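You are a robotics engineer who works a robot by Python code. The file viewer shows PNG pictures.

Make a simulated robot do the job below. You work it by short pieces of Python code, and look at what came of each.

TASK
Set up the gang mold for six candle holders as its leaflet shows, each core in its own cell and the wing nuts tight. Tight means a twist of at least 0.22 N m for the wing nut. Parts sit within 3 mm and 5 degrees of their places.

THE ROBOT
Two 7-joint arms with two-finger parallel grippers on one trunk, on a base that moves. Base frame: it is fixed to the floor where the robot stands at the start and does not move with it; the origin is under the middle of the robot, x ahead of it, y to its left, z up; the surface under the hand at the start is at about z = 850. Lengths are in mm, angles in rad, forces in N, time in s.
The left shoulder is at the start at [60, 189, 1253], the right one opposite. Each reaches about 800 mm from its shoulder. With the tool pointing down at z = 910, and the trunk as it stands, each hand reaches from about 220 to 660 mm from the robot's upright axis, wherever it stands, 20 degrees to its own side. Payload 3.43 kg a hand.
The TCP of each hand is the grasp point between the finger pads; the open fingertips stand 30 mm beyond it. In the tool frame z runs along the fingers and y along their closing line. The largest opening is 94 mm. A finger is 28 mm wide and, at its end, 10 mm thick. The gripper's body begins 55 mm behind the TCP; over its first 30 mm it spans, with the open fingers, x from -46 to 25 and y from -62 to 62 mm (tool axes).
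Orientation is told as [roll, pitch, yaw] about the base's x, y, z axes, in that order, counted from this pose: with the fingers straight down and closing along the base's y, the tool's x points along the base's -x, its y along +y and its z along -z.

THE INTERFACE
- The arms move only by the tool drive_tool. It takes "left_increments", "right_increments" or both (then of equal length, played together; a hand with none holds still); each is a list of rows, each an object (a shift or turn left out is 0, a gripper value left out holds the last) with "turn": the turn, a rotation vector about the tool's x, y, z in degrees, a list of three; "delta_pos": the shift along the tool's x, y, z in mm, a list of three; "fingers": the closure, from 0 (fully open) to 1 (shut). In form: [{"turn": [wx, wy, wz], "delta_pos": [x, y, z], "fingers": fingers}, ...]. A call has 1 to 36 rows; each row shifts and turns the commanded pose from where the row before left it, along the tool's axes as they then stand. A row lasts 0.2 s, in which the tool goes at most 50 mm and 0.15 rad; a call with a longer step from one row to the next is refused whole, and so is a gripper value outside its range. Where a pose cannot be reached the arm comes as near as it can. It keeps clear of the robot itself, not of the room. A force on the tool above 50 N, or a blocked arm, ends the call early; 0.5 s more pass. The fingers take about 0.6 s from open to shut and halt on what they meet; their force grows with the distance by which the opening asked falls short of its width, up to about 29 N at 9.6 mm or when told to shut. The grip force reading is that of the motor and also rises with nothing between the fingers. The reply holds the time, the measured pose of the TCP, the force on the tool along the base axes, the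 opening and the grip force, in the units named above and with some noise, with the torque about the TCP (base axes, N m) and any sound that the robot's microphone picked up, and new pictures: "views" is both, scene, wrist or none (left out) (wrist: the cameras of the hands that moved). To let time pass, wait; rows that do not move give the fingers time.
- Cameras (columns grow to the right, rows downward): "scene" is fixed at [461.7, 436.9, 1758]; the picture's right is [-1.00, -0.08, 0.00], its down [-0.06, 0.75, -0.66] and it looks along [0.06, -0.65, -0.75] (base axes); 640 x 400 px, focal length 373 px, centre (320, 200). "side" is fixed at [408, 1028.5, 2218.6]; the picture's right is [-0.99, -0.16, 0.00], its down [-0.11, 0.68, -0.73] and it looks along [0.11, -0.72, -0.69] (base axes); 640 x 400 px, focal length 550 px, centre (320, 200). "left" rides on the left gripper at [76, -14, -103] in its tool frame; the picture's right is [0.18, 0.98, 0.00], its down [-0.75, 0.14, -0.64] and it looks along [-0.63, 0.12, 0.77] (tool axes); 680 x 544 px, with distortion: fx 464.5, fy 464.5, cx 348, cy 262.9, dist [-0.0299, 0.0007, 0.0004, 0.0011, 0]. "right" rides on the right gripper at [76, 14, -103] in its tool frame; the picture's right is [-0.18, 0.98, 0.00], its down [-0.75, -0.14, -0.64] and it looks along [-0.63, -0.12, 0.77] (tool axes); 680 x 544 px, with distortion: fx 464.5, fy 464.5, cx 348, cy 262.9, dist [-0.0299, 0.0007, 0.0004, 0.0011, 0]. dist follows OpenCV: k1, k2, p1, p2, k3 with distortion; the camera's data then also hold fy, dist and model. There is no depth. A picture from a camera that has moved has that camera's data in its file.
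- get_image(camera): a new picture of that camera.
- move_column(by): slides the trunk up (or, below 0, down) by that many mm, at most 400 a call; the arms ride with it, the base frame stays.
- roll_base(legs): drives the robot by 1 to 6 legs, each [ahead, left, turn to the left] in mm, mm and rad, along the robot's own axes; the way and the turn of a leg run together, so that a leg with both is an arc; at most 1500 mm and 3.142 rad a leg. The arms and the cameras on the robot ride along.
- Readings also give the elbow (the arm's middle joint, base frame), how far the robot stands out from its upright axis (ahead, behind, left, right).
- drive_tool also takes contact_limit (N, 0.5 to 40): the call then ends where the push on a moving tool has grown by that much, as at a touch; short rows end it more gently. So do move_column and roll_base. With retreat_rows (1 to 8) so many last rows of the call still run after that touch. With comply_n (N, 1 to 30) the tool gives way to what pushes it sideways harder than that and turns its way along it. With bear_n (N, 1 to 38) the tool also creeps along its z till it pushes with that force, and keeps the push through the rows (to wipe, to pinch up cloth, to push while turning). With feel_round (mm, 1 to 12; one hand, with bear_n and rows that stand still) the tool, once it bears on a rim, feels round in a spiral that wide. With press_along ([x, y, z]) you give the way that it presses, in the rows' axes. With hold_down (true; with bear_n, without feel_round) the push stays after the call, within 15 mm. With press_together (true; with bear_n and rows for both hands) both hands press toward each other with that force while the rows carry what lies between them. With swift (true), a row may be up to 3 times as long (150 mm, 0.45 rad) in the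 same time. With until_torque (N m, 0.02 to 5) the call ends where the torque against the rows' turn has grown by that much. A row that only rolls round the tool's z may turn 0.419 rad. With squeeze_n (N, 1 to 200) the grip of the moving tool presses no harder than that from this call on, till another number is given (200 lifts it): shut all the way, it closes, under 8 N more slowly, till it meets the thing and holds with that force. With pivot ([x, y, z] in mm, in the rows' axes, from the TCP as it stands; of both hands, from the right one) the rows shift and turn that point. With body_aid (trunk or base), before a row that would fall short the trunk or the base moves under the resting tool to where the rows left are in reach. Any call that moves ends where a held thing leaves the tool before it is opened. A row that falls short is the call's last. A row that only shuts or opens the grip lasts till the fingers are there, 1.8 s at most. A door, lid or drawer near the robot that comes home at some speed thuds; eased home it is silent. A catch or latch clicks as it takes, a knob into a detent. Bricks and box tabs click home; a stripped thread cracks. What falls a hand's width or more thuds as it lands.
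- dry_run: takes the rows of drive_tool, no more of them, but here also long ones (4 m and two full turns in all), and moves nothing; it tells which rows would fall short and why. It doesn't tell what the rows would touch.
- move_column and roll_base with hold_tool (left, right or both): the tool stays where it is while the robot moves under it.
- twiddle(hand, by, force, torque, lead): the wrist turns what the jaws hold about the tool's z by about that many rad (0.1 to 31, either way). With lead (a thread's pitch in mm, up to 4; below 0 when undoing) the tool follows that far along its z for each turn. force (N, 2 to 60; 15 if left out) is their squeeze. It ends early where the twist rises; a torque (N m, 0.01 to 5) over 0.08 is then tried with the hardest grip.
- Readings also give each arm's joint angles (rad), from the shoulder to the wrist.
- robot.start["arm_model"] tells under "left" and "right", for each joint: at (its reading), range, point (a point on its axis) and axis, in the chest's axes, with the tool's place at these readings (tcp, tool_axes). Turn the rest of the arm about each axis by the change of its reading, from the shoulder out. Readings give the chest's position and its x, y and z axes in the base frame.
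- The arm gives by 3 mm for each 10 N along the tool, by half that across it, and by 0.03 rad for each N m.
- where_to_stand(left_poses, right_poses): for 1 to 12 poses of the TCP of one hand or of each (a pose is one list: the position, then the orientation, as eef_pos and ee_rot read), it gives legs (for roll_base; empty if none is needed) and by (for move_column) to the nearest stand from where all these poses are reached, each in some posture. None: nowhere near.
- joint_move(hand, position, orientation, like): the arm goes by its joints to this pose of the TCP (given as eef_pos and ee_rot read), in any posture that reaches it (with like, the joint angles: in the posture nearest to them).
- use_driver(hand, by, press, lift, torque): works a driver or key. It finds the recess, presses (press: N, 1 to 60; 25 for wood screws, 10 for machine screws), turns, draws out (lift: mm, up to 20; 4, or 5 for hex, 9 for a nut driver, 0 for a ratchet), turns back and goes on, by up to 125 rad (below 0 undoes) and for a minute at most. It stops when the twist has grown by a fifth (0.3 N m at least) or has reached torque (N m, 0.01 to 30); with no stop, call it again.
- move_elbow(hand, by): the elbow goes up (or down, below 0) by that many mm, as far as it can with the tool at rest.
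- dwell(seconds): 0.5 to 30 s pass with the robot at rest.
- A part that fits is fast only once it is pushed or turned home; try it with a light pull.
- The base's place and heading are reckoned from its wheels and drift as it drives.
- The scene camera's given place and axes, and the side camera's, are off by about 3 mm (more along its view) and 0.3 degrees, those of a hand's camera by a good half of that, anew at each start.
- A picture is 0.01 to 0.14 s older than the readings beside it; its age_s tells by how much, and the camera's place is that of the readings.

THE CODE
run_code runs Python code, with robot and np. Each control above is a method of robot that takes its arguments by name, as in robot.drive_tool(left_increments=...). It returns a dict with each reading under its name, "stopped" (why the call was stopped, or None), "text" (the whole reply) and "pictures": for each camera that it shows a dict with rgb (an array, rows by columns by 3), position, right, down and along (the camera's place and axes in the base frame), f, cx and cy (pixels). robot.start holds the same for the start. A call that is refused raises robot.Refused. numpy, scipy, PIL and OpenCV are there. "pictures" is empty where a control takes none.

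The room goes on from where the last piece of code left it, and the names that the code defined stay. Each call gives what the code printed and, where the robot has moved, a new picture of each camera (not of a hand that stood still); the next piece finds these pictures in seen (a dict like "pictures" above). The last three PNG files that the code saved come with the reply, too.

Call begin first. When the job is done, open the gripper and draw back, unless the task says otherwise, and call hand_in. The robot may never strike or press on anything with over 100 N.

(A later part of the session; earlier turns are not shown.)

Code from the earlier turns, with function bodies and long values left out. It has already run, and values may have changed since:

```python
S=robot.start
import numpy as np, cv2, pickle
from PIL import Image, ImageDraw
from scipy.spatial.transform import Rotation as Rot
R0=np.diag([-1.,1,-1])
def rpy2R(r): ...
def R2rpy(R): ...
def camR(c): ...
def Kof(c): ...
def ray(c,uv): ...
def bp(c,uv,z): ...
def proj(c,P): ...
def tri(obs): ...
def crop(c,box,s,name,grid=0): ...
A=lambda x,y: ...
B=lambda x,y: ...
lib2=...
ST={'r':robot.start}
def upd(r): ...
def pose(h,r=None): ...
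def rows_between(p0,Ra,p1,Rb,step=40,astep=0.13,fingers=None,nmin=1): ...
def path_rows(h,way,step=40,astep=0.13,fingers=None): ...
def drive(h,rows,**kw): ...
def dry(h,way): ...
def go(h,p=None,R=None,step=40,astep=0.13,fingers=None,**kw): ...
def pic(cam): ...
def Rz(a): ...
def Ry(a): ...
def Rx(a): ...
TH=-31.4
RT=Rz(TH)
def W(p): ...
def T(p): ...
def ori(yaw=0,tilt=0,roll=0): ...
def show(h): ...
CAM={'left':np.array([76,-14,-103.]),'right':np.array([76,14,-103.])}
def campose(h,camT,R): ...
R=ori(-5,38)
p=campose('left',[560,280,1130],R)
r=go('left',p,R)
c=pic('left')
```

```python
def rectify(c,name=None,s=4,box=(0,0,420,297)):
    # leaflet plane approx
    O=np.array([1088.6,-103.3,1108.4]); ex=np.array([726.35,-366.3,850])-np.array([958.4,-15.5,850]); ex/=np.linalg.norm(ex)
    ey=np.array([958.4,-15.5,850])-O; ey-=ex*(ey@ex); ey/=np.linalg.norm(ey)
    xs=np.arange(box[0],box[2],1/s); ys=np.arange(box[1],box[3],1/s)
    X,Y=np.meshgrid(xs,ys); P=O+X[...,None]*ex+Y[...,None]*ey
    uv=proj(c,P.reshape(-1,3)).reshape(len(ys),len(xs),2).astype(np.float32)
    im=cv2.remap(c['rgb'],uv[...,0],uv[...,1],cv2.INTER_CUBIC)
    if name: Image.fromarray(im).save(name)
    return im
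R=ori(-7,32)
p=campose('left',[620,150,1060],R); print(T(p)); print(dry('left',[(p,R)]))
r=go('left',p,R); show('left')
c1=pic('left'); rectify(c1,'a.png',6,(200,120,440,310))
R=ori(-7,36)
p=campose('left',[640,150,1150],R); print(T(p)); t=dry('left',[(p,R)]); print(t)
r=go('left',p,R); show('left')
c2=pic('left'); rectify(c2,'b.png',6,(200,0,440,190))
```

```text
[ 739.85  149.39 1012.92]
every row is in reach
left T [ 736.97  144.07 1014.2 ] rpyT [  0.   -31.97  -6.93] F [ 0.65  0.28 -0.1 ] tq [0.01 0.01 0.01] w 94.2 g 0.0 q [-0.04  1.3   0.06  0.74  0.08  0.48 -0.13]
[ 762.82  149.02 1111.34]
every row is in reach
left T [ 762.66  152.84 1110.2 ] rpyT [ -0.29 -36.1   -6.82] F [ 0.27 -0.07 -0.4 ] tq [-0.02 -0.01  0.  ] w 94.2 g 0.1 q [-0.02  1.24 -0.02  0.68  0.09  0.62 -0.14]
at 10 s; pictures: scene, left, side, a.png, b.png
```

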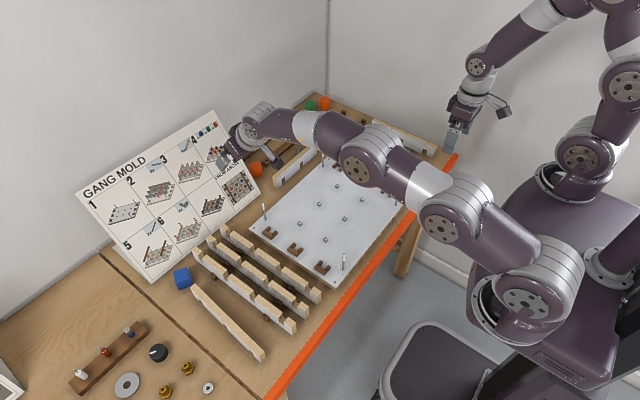

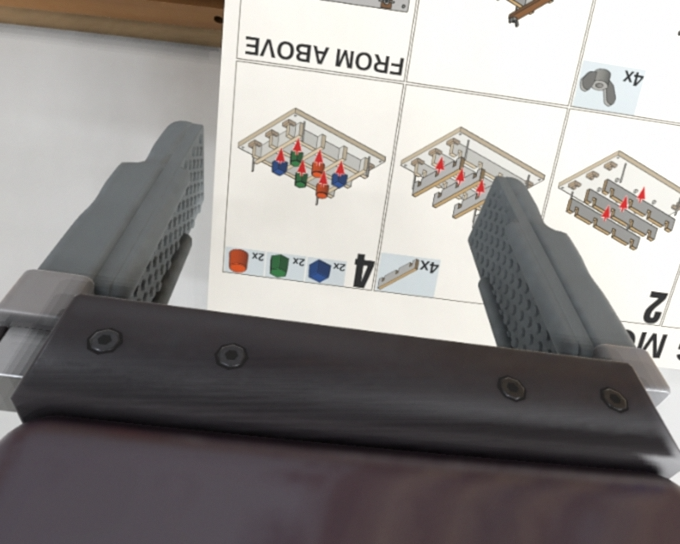

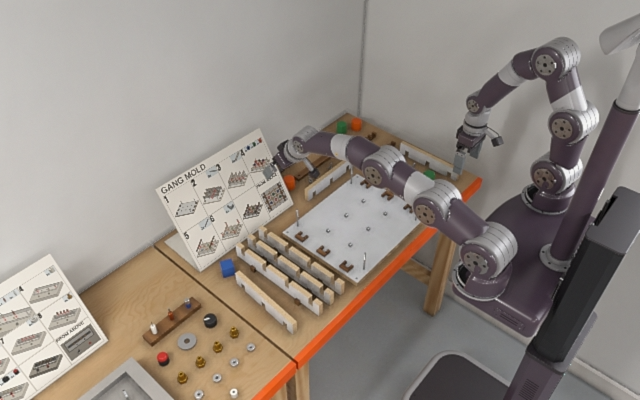

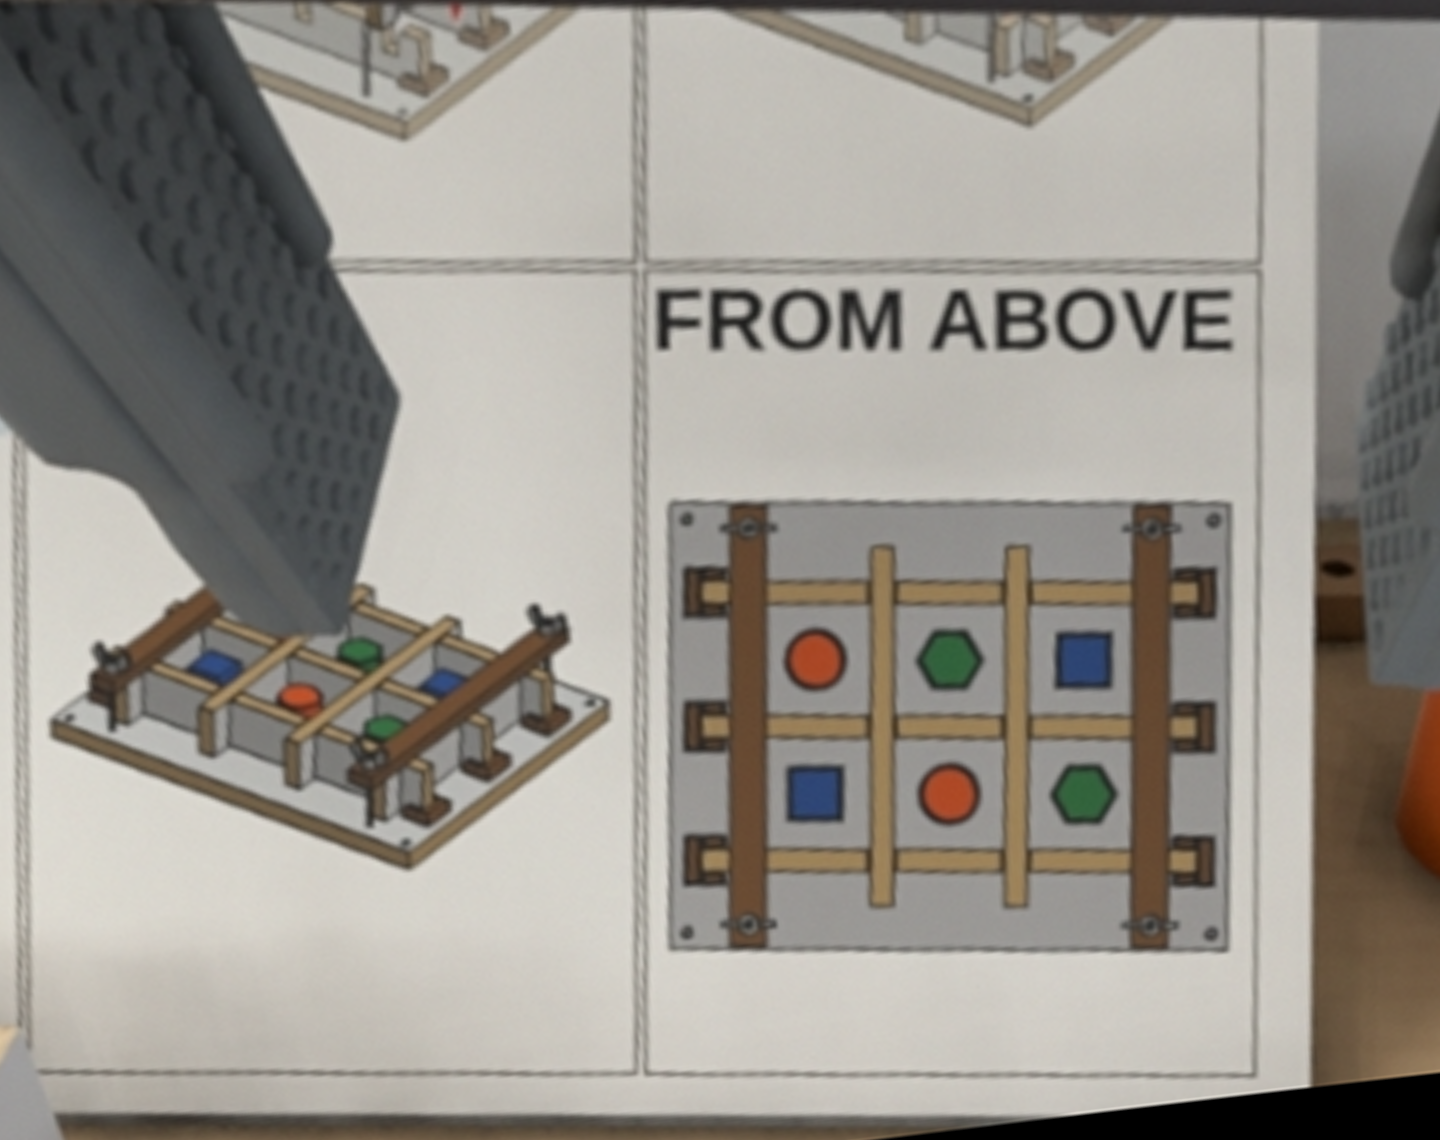

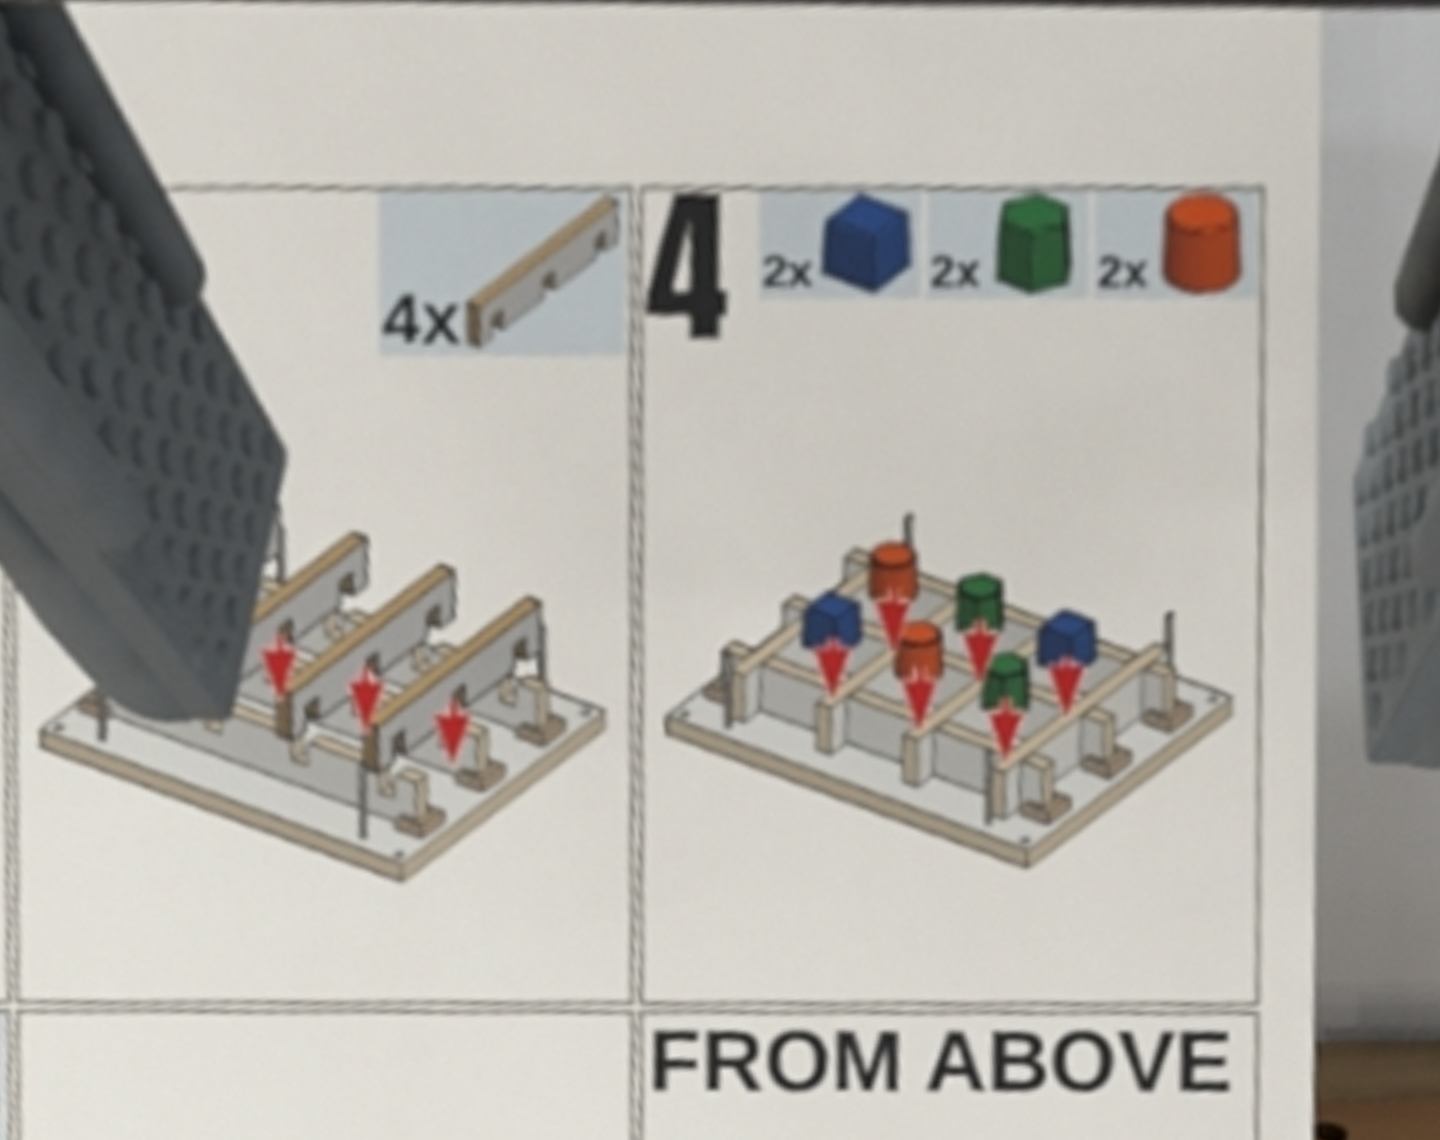

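```python
R=ori(-3,36)
p=campose('left',[615,390,1150],R); print(T(p)); t=dry('left',[(p,R)]); print(t)
r=go('left',p,R); show('left')
c3=pic('left'); rectify(c3,'a.png',6,(-10,0,240,190))
R=ori(-3,33)
p=campose('left',[580,380,1080],R); print(T(p)); t=dry('left',[(p,R)]); print(t)
r=go('left',p,R); show('left')
c4=pic('left'); rectify(c4,'b.png',6,(-10,120,240,310))
```

```text
[ 737.59  397.59 1111.34]
every row is in reach
left T [ 737.35  398.53 1112.7 ] rpyT [  0.11 -35.98  -3.55] F [ 0.63  1.09 -0.5 ] tq [-0.01 -0.01 -0.01] w 94.2 g 0.1 q [ 0.39  1.53 -0.2   0.32  0.31  0.93 -0.55]
[ 700.41  387.71 1035.01]
every row is in reach
left T [ 698.78  386.47 1035.5 ] rpyT [ -0.06 -33.12  -2.75] F [-1.08 -0.54  0.2 ] tq [-0.02 -0.03  0.  ] w 94.2 g 0.0 q [ 0.38  1.21  0.1   0.8   0.45  0.54 -0.74]
at 14 s; pictures: scene, left, side, a.png, b.png
```

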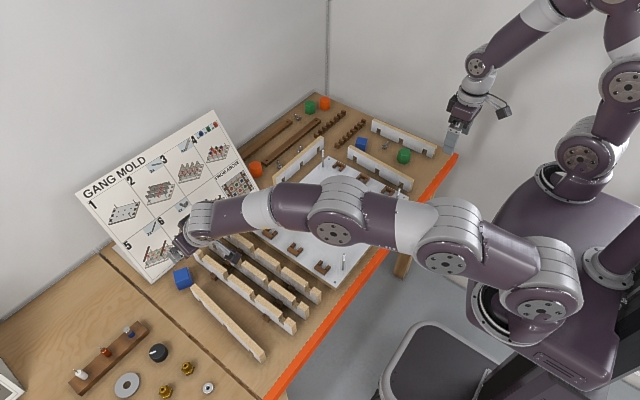

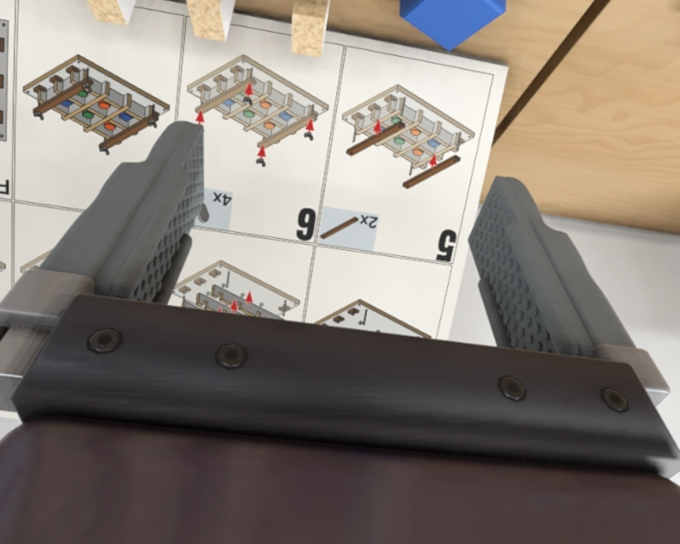

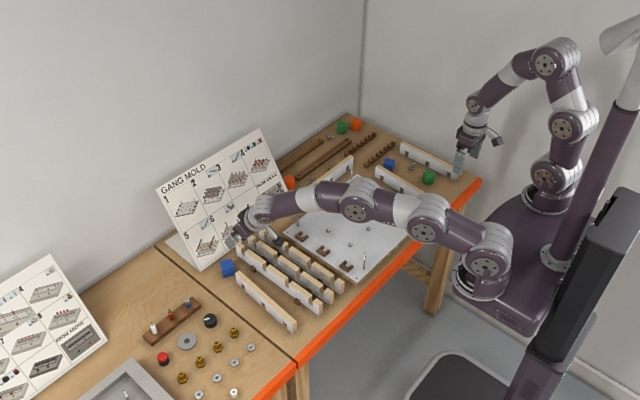

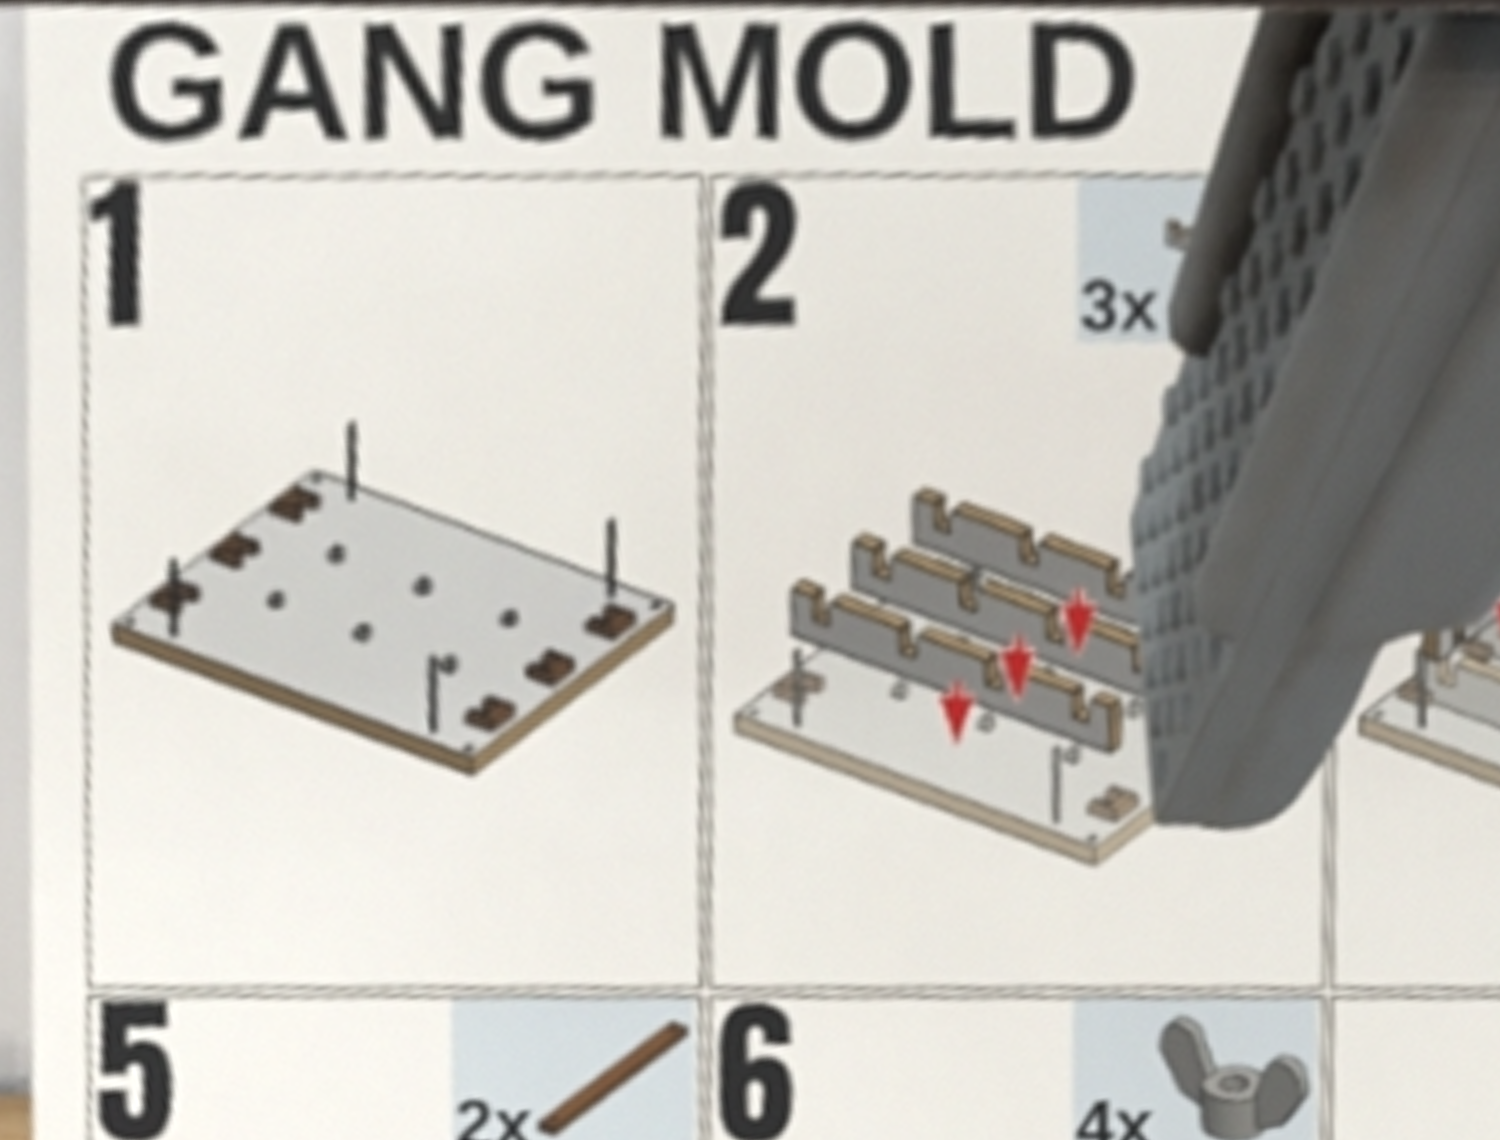

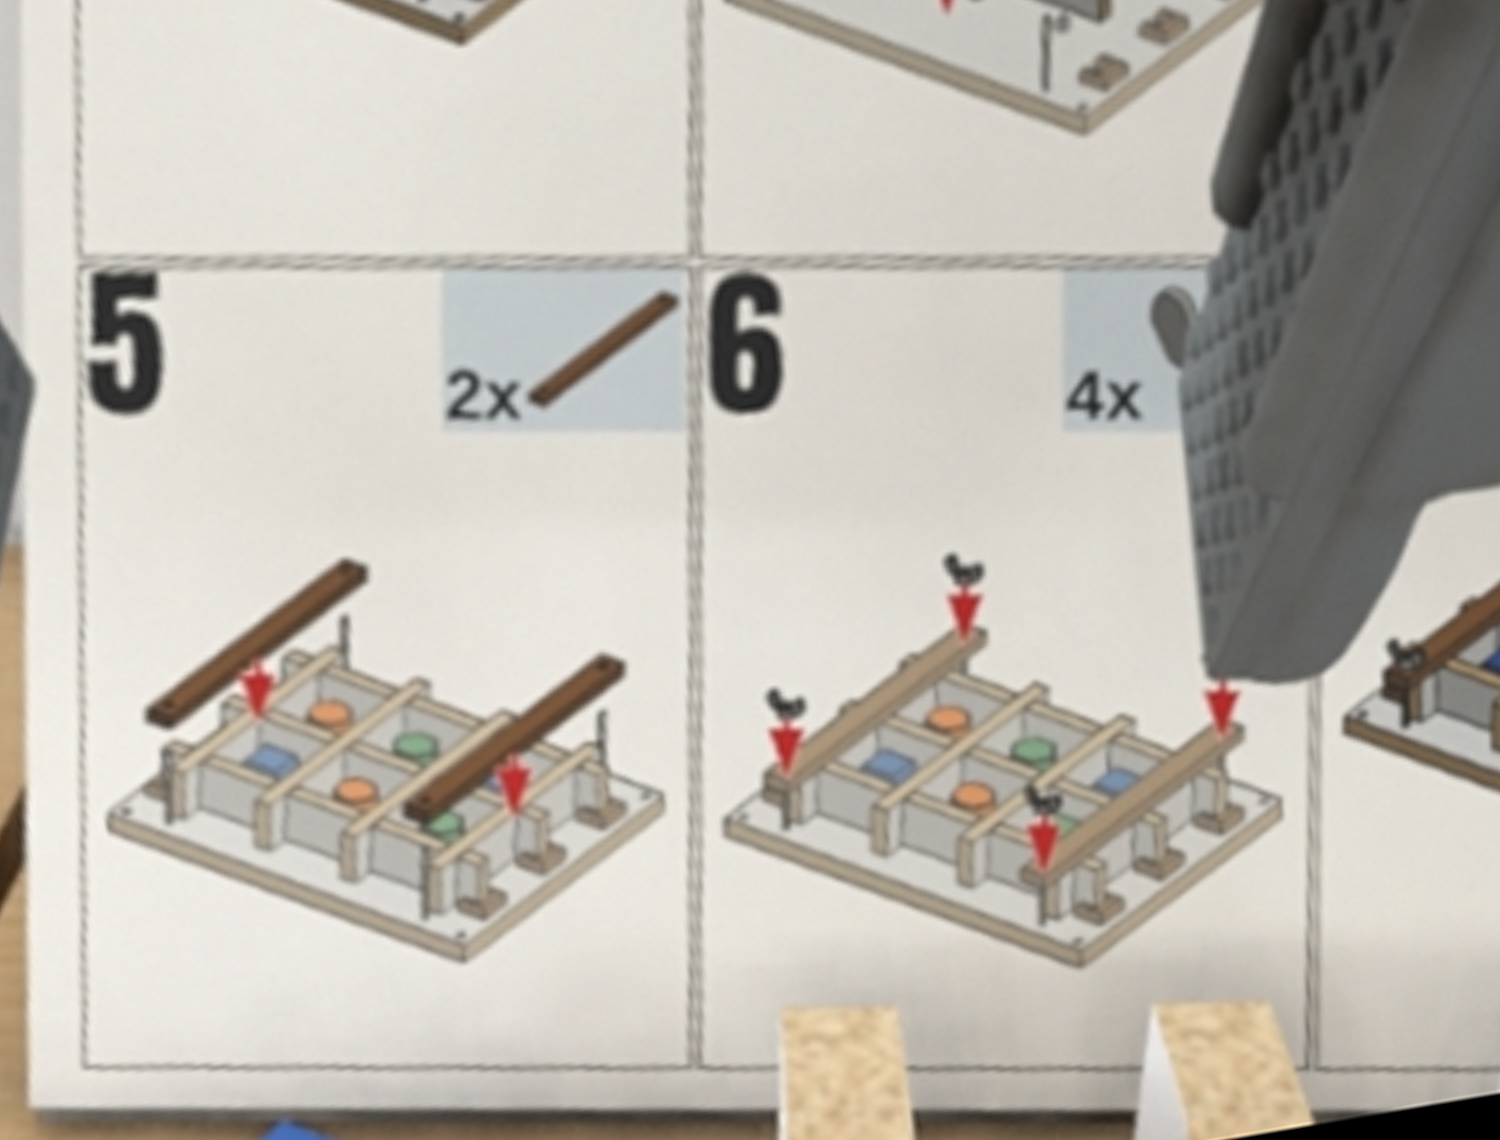

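```python
lib3=r'''
def ortho(c,z,box,s=3,name=None,grid=20):
    # box=(n0,n1,l0,l1) in T frame; image up=+n, right=-l
    n0,n1,l0,l1=box
    ns=n1-(np.arange(int((n1-n0)*s))+.5)/s; ls=l1-(np.arange(int((l1-l0)*s))+.5)/s
    L,N=np.meshgrid(ls,ns); P=W(np.stack([N,L,np.full_like(N,z)],-1).reshape(-1,3))
    uv=proj(c,P); bad=((P-c['position'])@camR(c))[:,2]<10; uv[bad]=-10
    uv=uv.reshape(len(ns),len(ls),2).astype(np.float32)
    im=cv2.remap(c['rgb'],uv[...,0],uv[...,1],cv2.INTER_CUBIC)
    I=Image.fromarray(im)
    if grid:
        d=ImageDraw.Draw(I)
        for n in range(int(n0//grid+1)*grid,int(n1),grid):
            y=(n1-n)*s; d.line([0,y,10,y],fill=(255,0,0)); d.text((12,y-5),str(n),fill=(255,0,0))
            for l in range(int(l0//grid+1)*grid,int(l1),grid):
                x=(l1-l)*s; d.line([x-2,y,x+2,y],fill=(255,0,0)); d.line([x,y-2,x,y+2],fill=(255,0,0))
        for l in range(int(l0//grid+1)*grid,int(l1),grid):
            x=(l1-l)*s; d.line([x,0,x,10],fill=(255,0,0)); d.text((x-8,11),str(l),fill=(255,0,0))
    if name: I.save(name)
    return I
'''
open('lib3.py','w').write(lib3); exec(lib3)
r=drive('left',path_rows('left',[(W([600,350,1130]),ori(0,15)),(W([480,300,1150]),ori(0,-10))])); show('left')
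cl=pic('left')
ortho(S['pictures']['scene'],860,(330,1050,-560,520),1.5,'a.png',50)
r=go('right',W([480,-50,1170]),ori(0,-10)); show('right')
cr=pic('right')
ortho(cr,868,(380,760,-250,250),3,'b.png',20)
ortho(cl,900,(380,800,150,520),3,'c.png',20)
```

```text
left T [ 544.84  328.12 1140.  ] rpyT [-0.11 -2.58 -0.23] F [ 0.03  0.14 -0.3 ] tq [-0.01 -0.01  0.01] w 94.2 g 0.0 q [ 0.3   0.71  0.12  1.3   0.02  0.97 -0.3 ]
right T [ 434.09 -107.13 1159.3 ] rpyT [-0.17  6.76 -0.46] F [-0.73 -0.33  0.1 ] tq [0.02 0.02 0.01] w 93.9 g 0.2 q [-0.21  0.41  0.2   1.7   0.03  0.96  0.19]
at 20 s; pictures: scene, right, left, side, a.png, b.png, c.png
```

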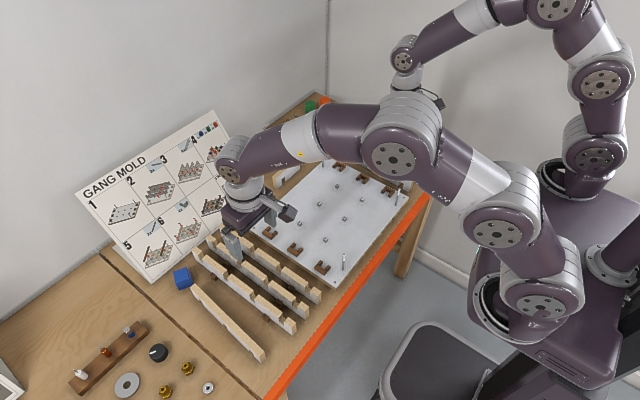

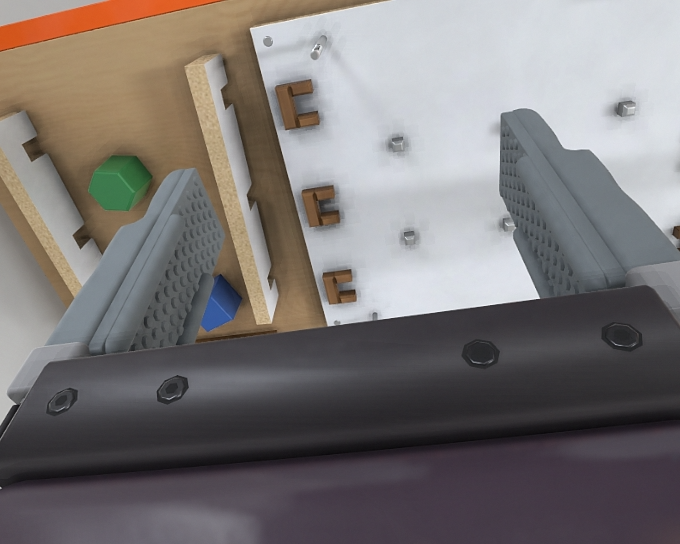

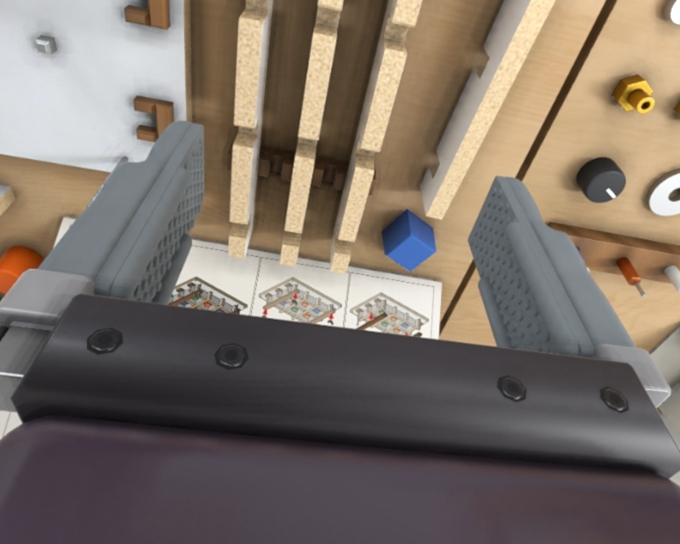

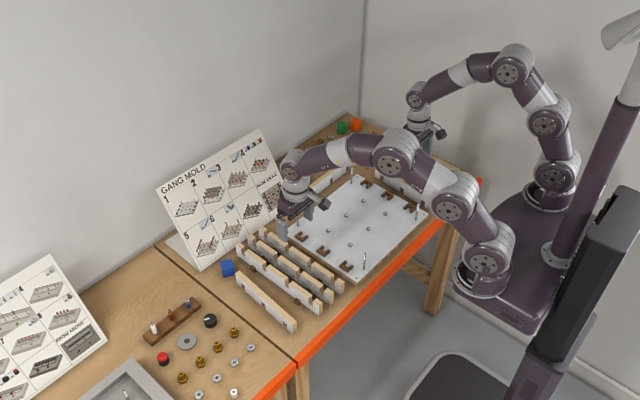

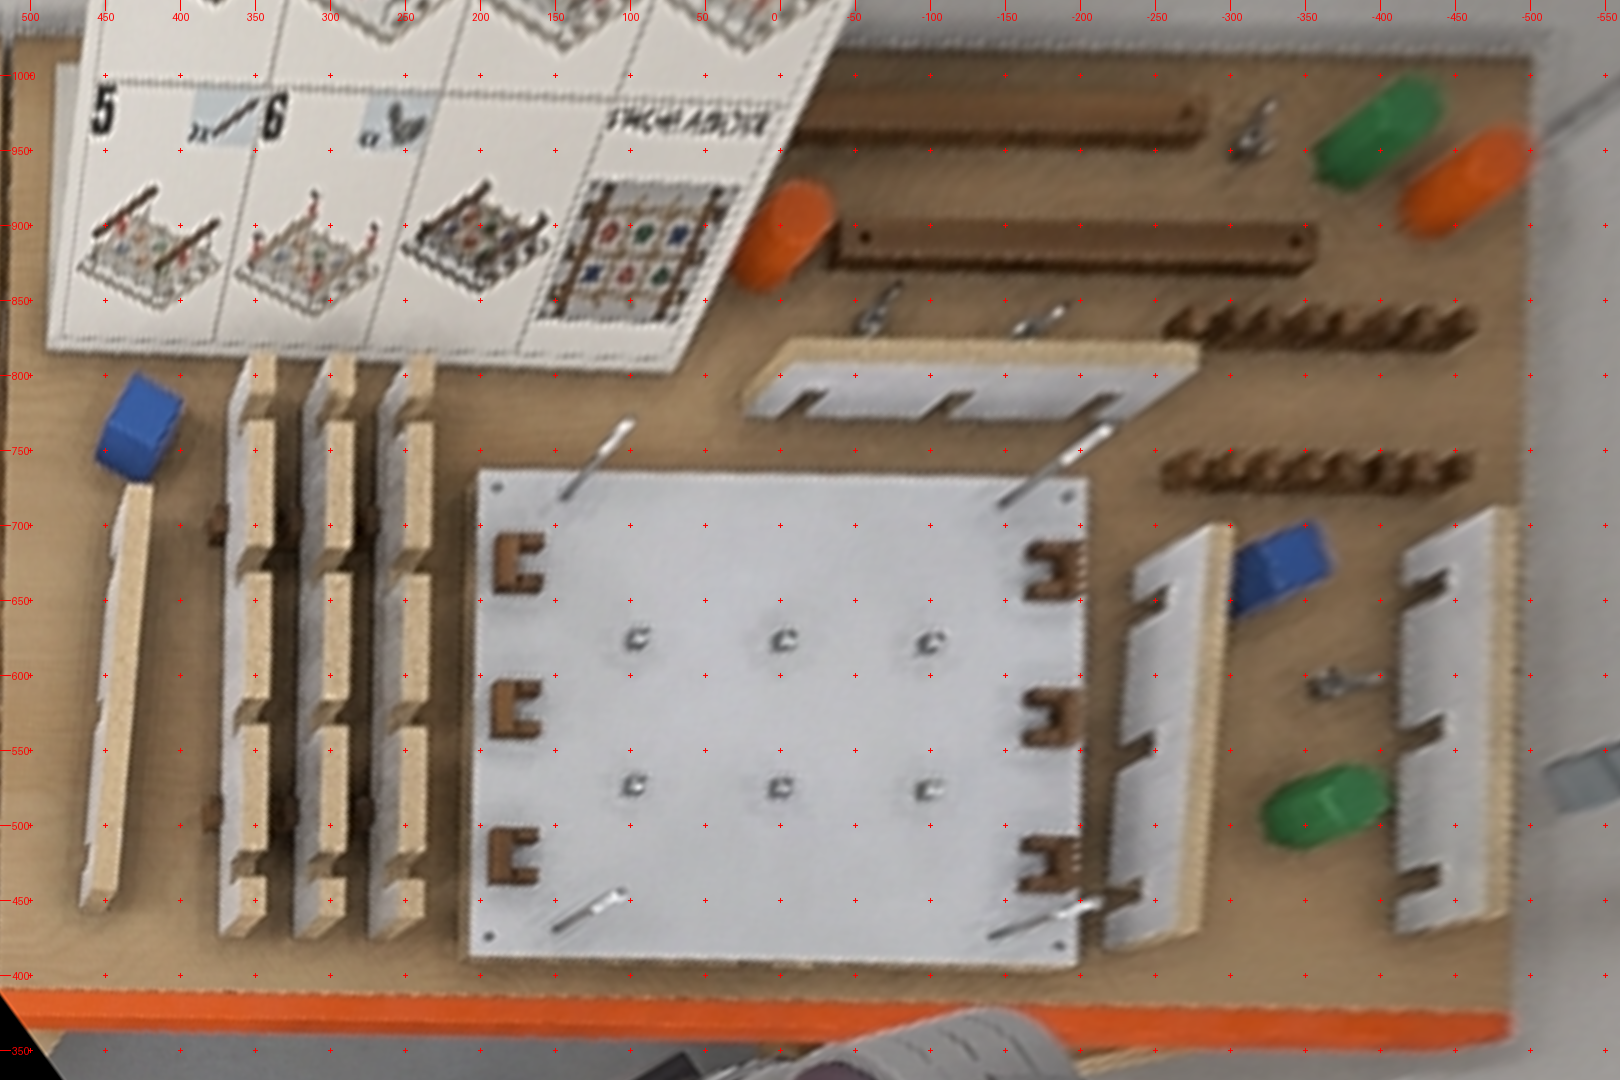

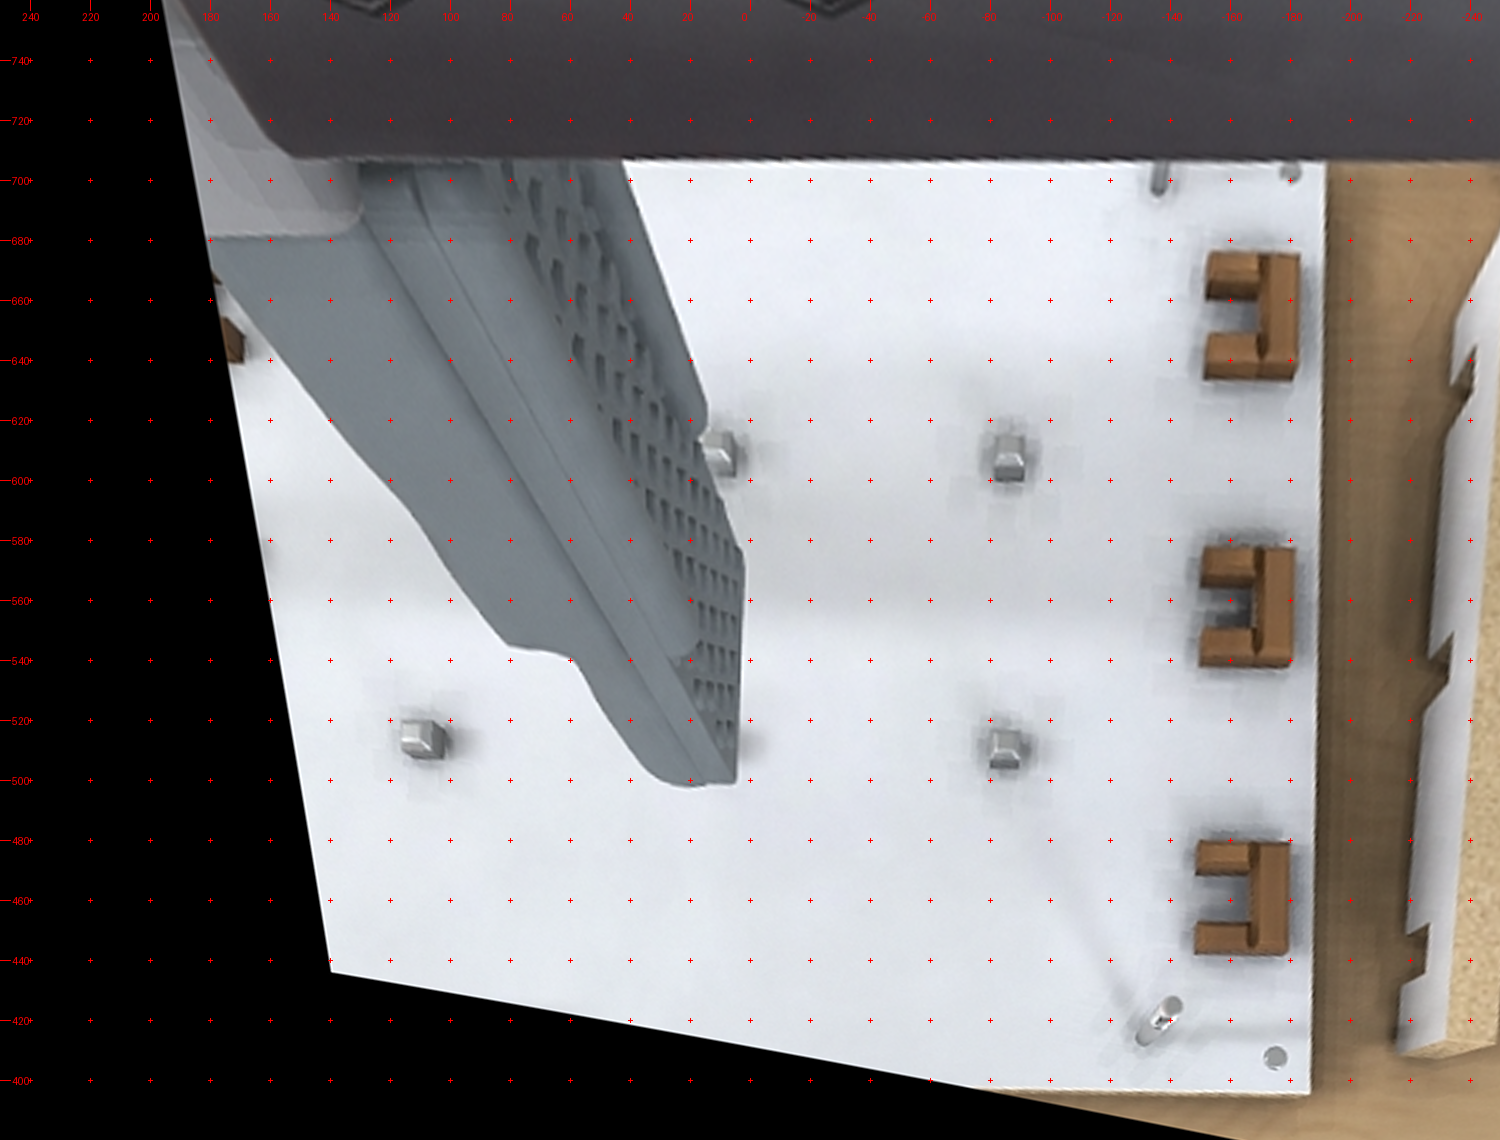

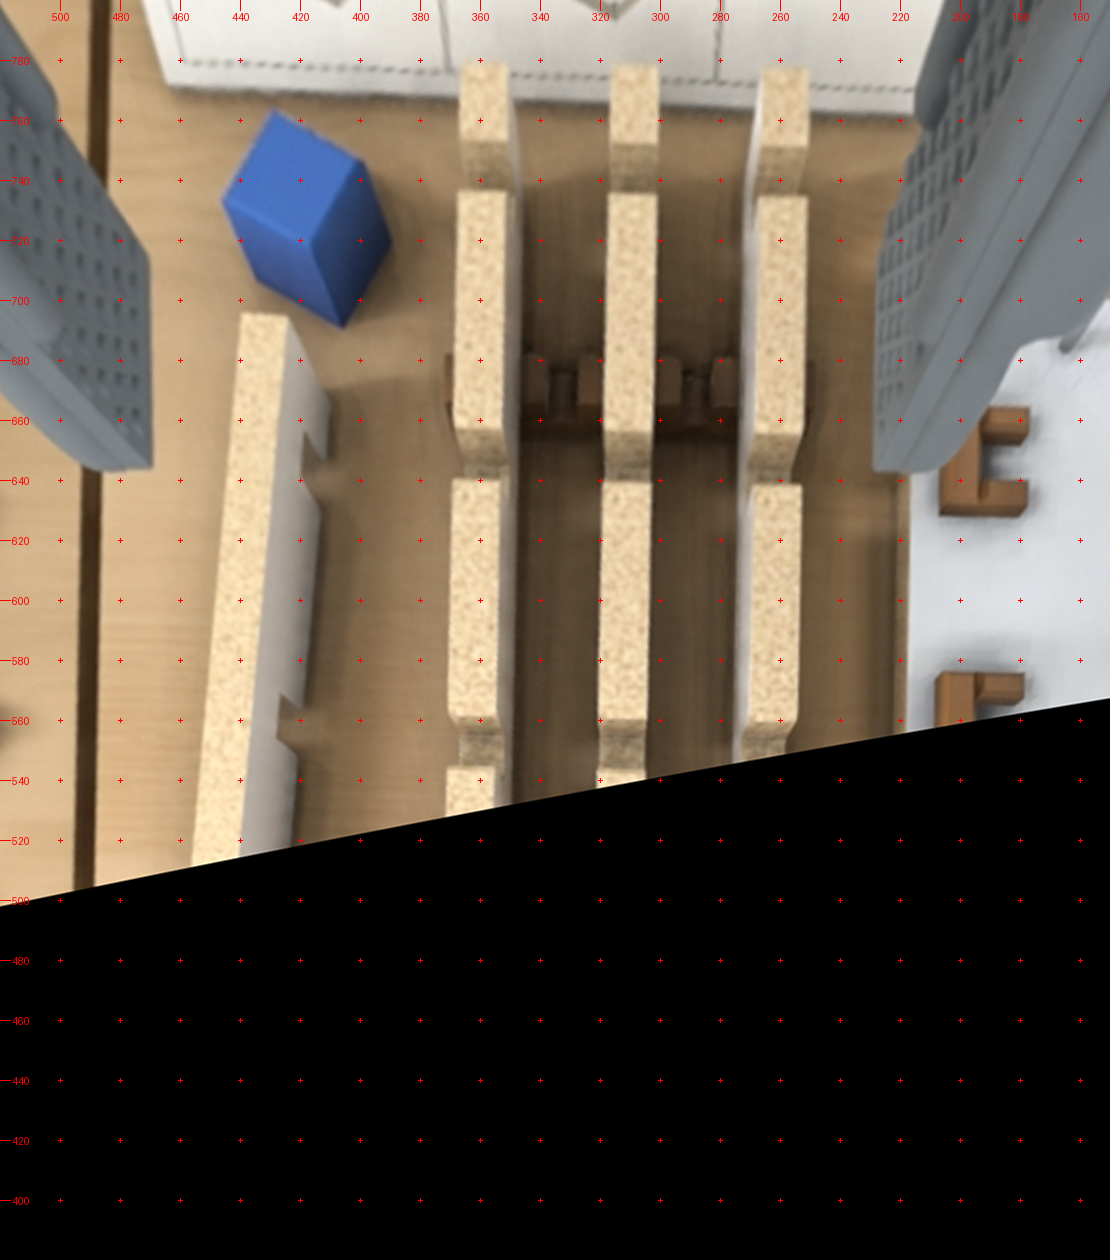

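```python
print(r['text'])
crop(seen['scene'],(370,60,640,400),4,'a.png',20)
crop(seen['side'],(390,60,640,400),4,'b.png',20)
crop(S['pictures']['side'],(390,60,640,400),4,'c.png',20)
```

```text
t: 20.3
left_eef_pos: [636.1, -2.8, 1138.8]
left_ee_rot: [-0.003, -0.041, -0.55]
left_wrist_force: [-0.5, 0.0, 0.0]
left_torque: [0.0, 0.01, 0.02]
left_width: 94.2
left_grip_force: 0.1
left_joint angles: [0.3, 0.691, 0.171, 1.278, 0.016, 0.96, -0.3]
left_elbow: [386.8, 65.2, 1464.7]
right_eef_pos: [314.7, -317.6, 1159.3]
right_ee_rot: [-0.003, 0.118, -0.556]
right_wrist_force: [-0.8, 0.1, 0.1]
right_torque: [0.03, 0.01, 0.01]
right_width: 93.9
right_grip_force: 0.2
right_joint angles: [-0.213, 0.407, 0.199, 1.695, 0.026, 0.958, 0.194]
right_elbow: [122.0, -252.1, 1520.3]
right hand out of reach, approached as far as the arm can: row 5 (row 5: joint 6 at its end (1 is at the shoulder); short by 4.0 mm and 0.0 rad)
right joints allow a turn about the tool's z of: [2.793, -3.142]
trunk travel left (down, up): [-827.0, 163.0]
robot x, y, heading: [0.3, 1.1, -0.557]
stands out: [584.0, 252.0, 397.0, 266.0]
chest position: [2.3, -0.8, 1261.2]
chest axes: [[0.8479, -0.5301, -0.002], [0.5301, 0.8479, -0.0007], [0.0021, -0.0005, 1.0]]
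at 20 s; pictures: a.png, b.png, c.png
```

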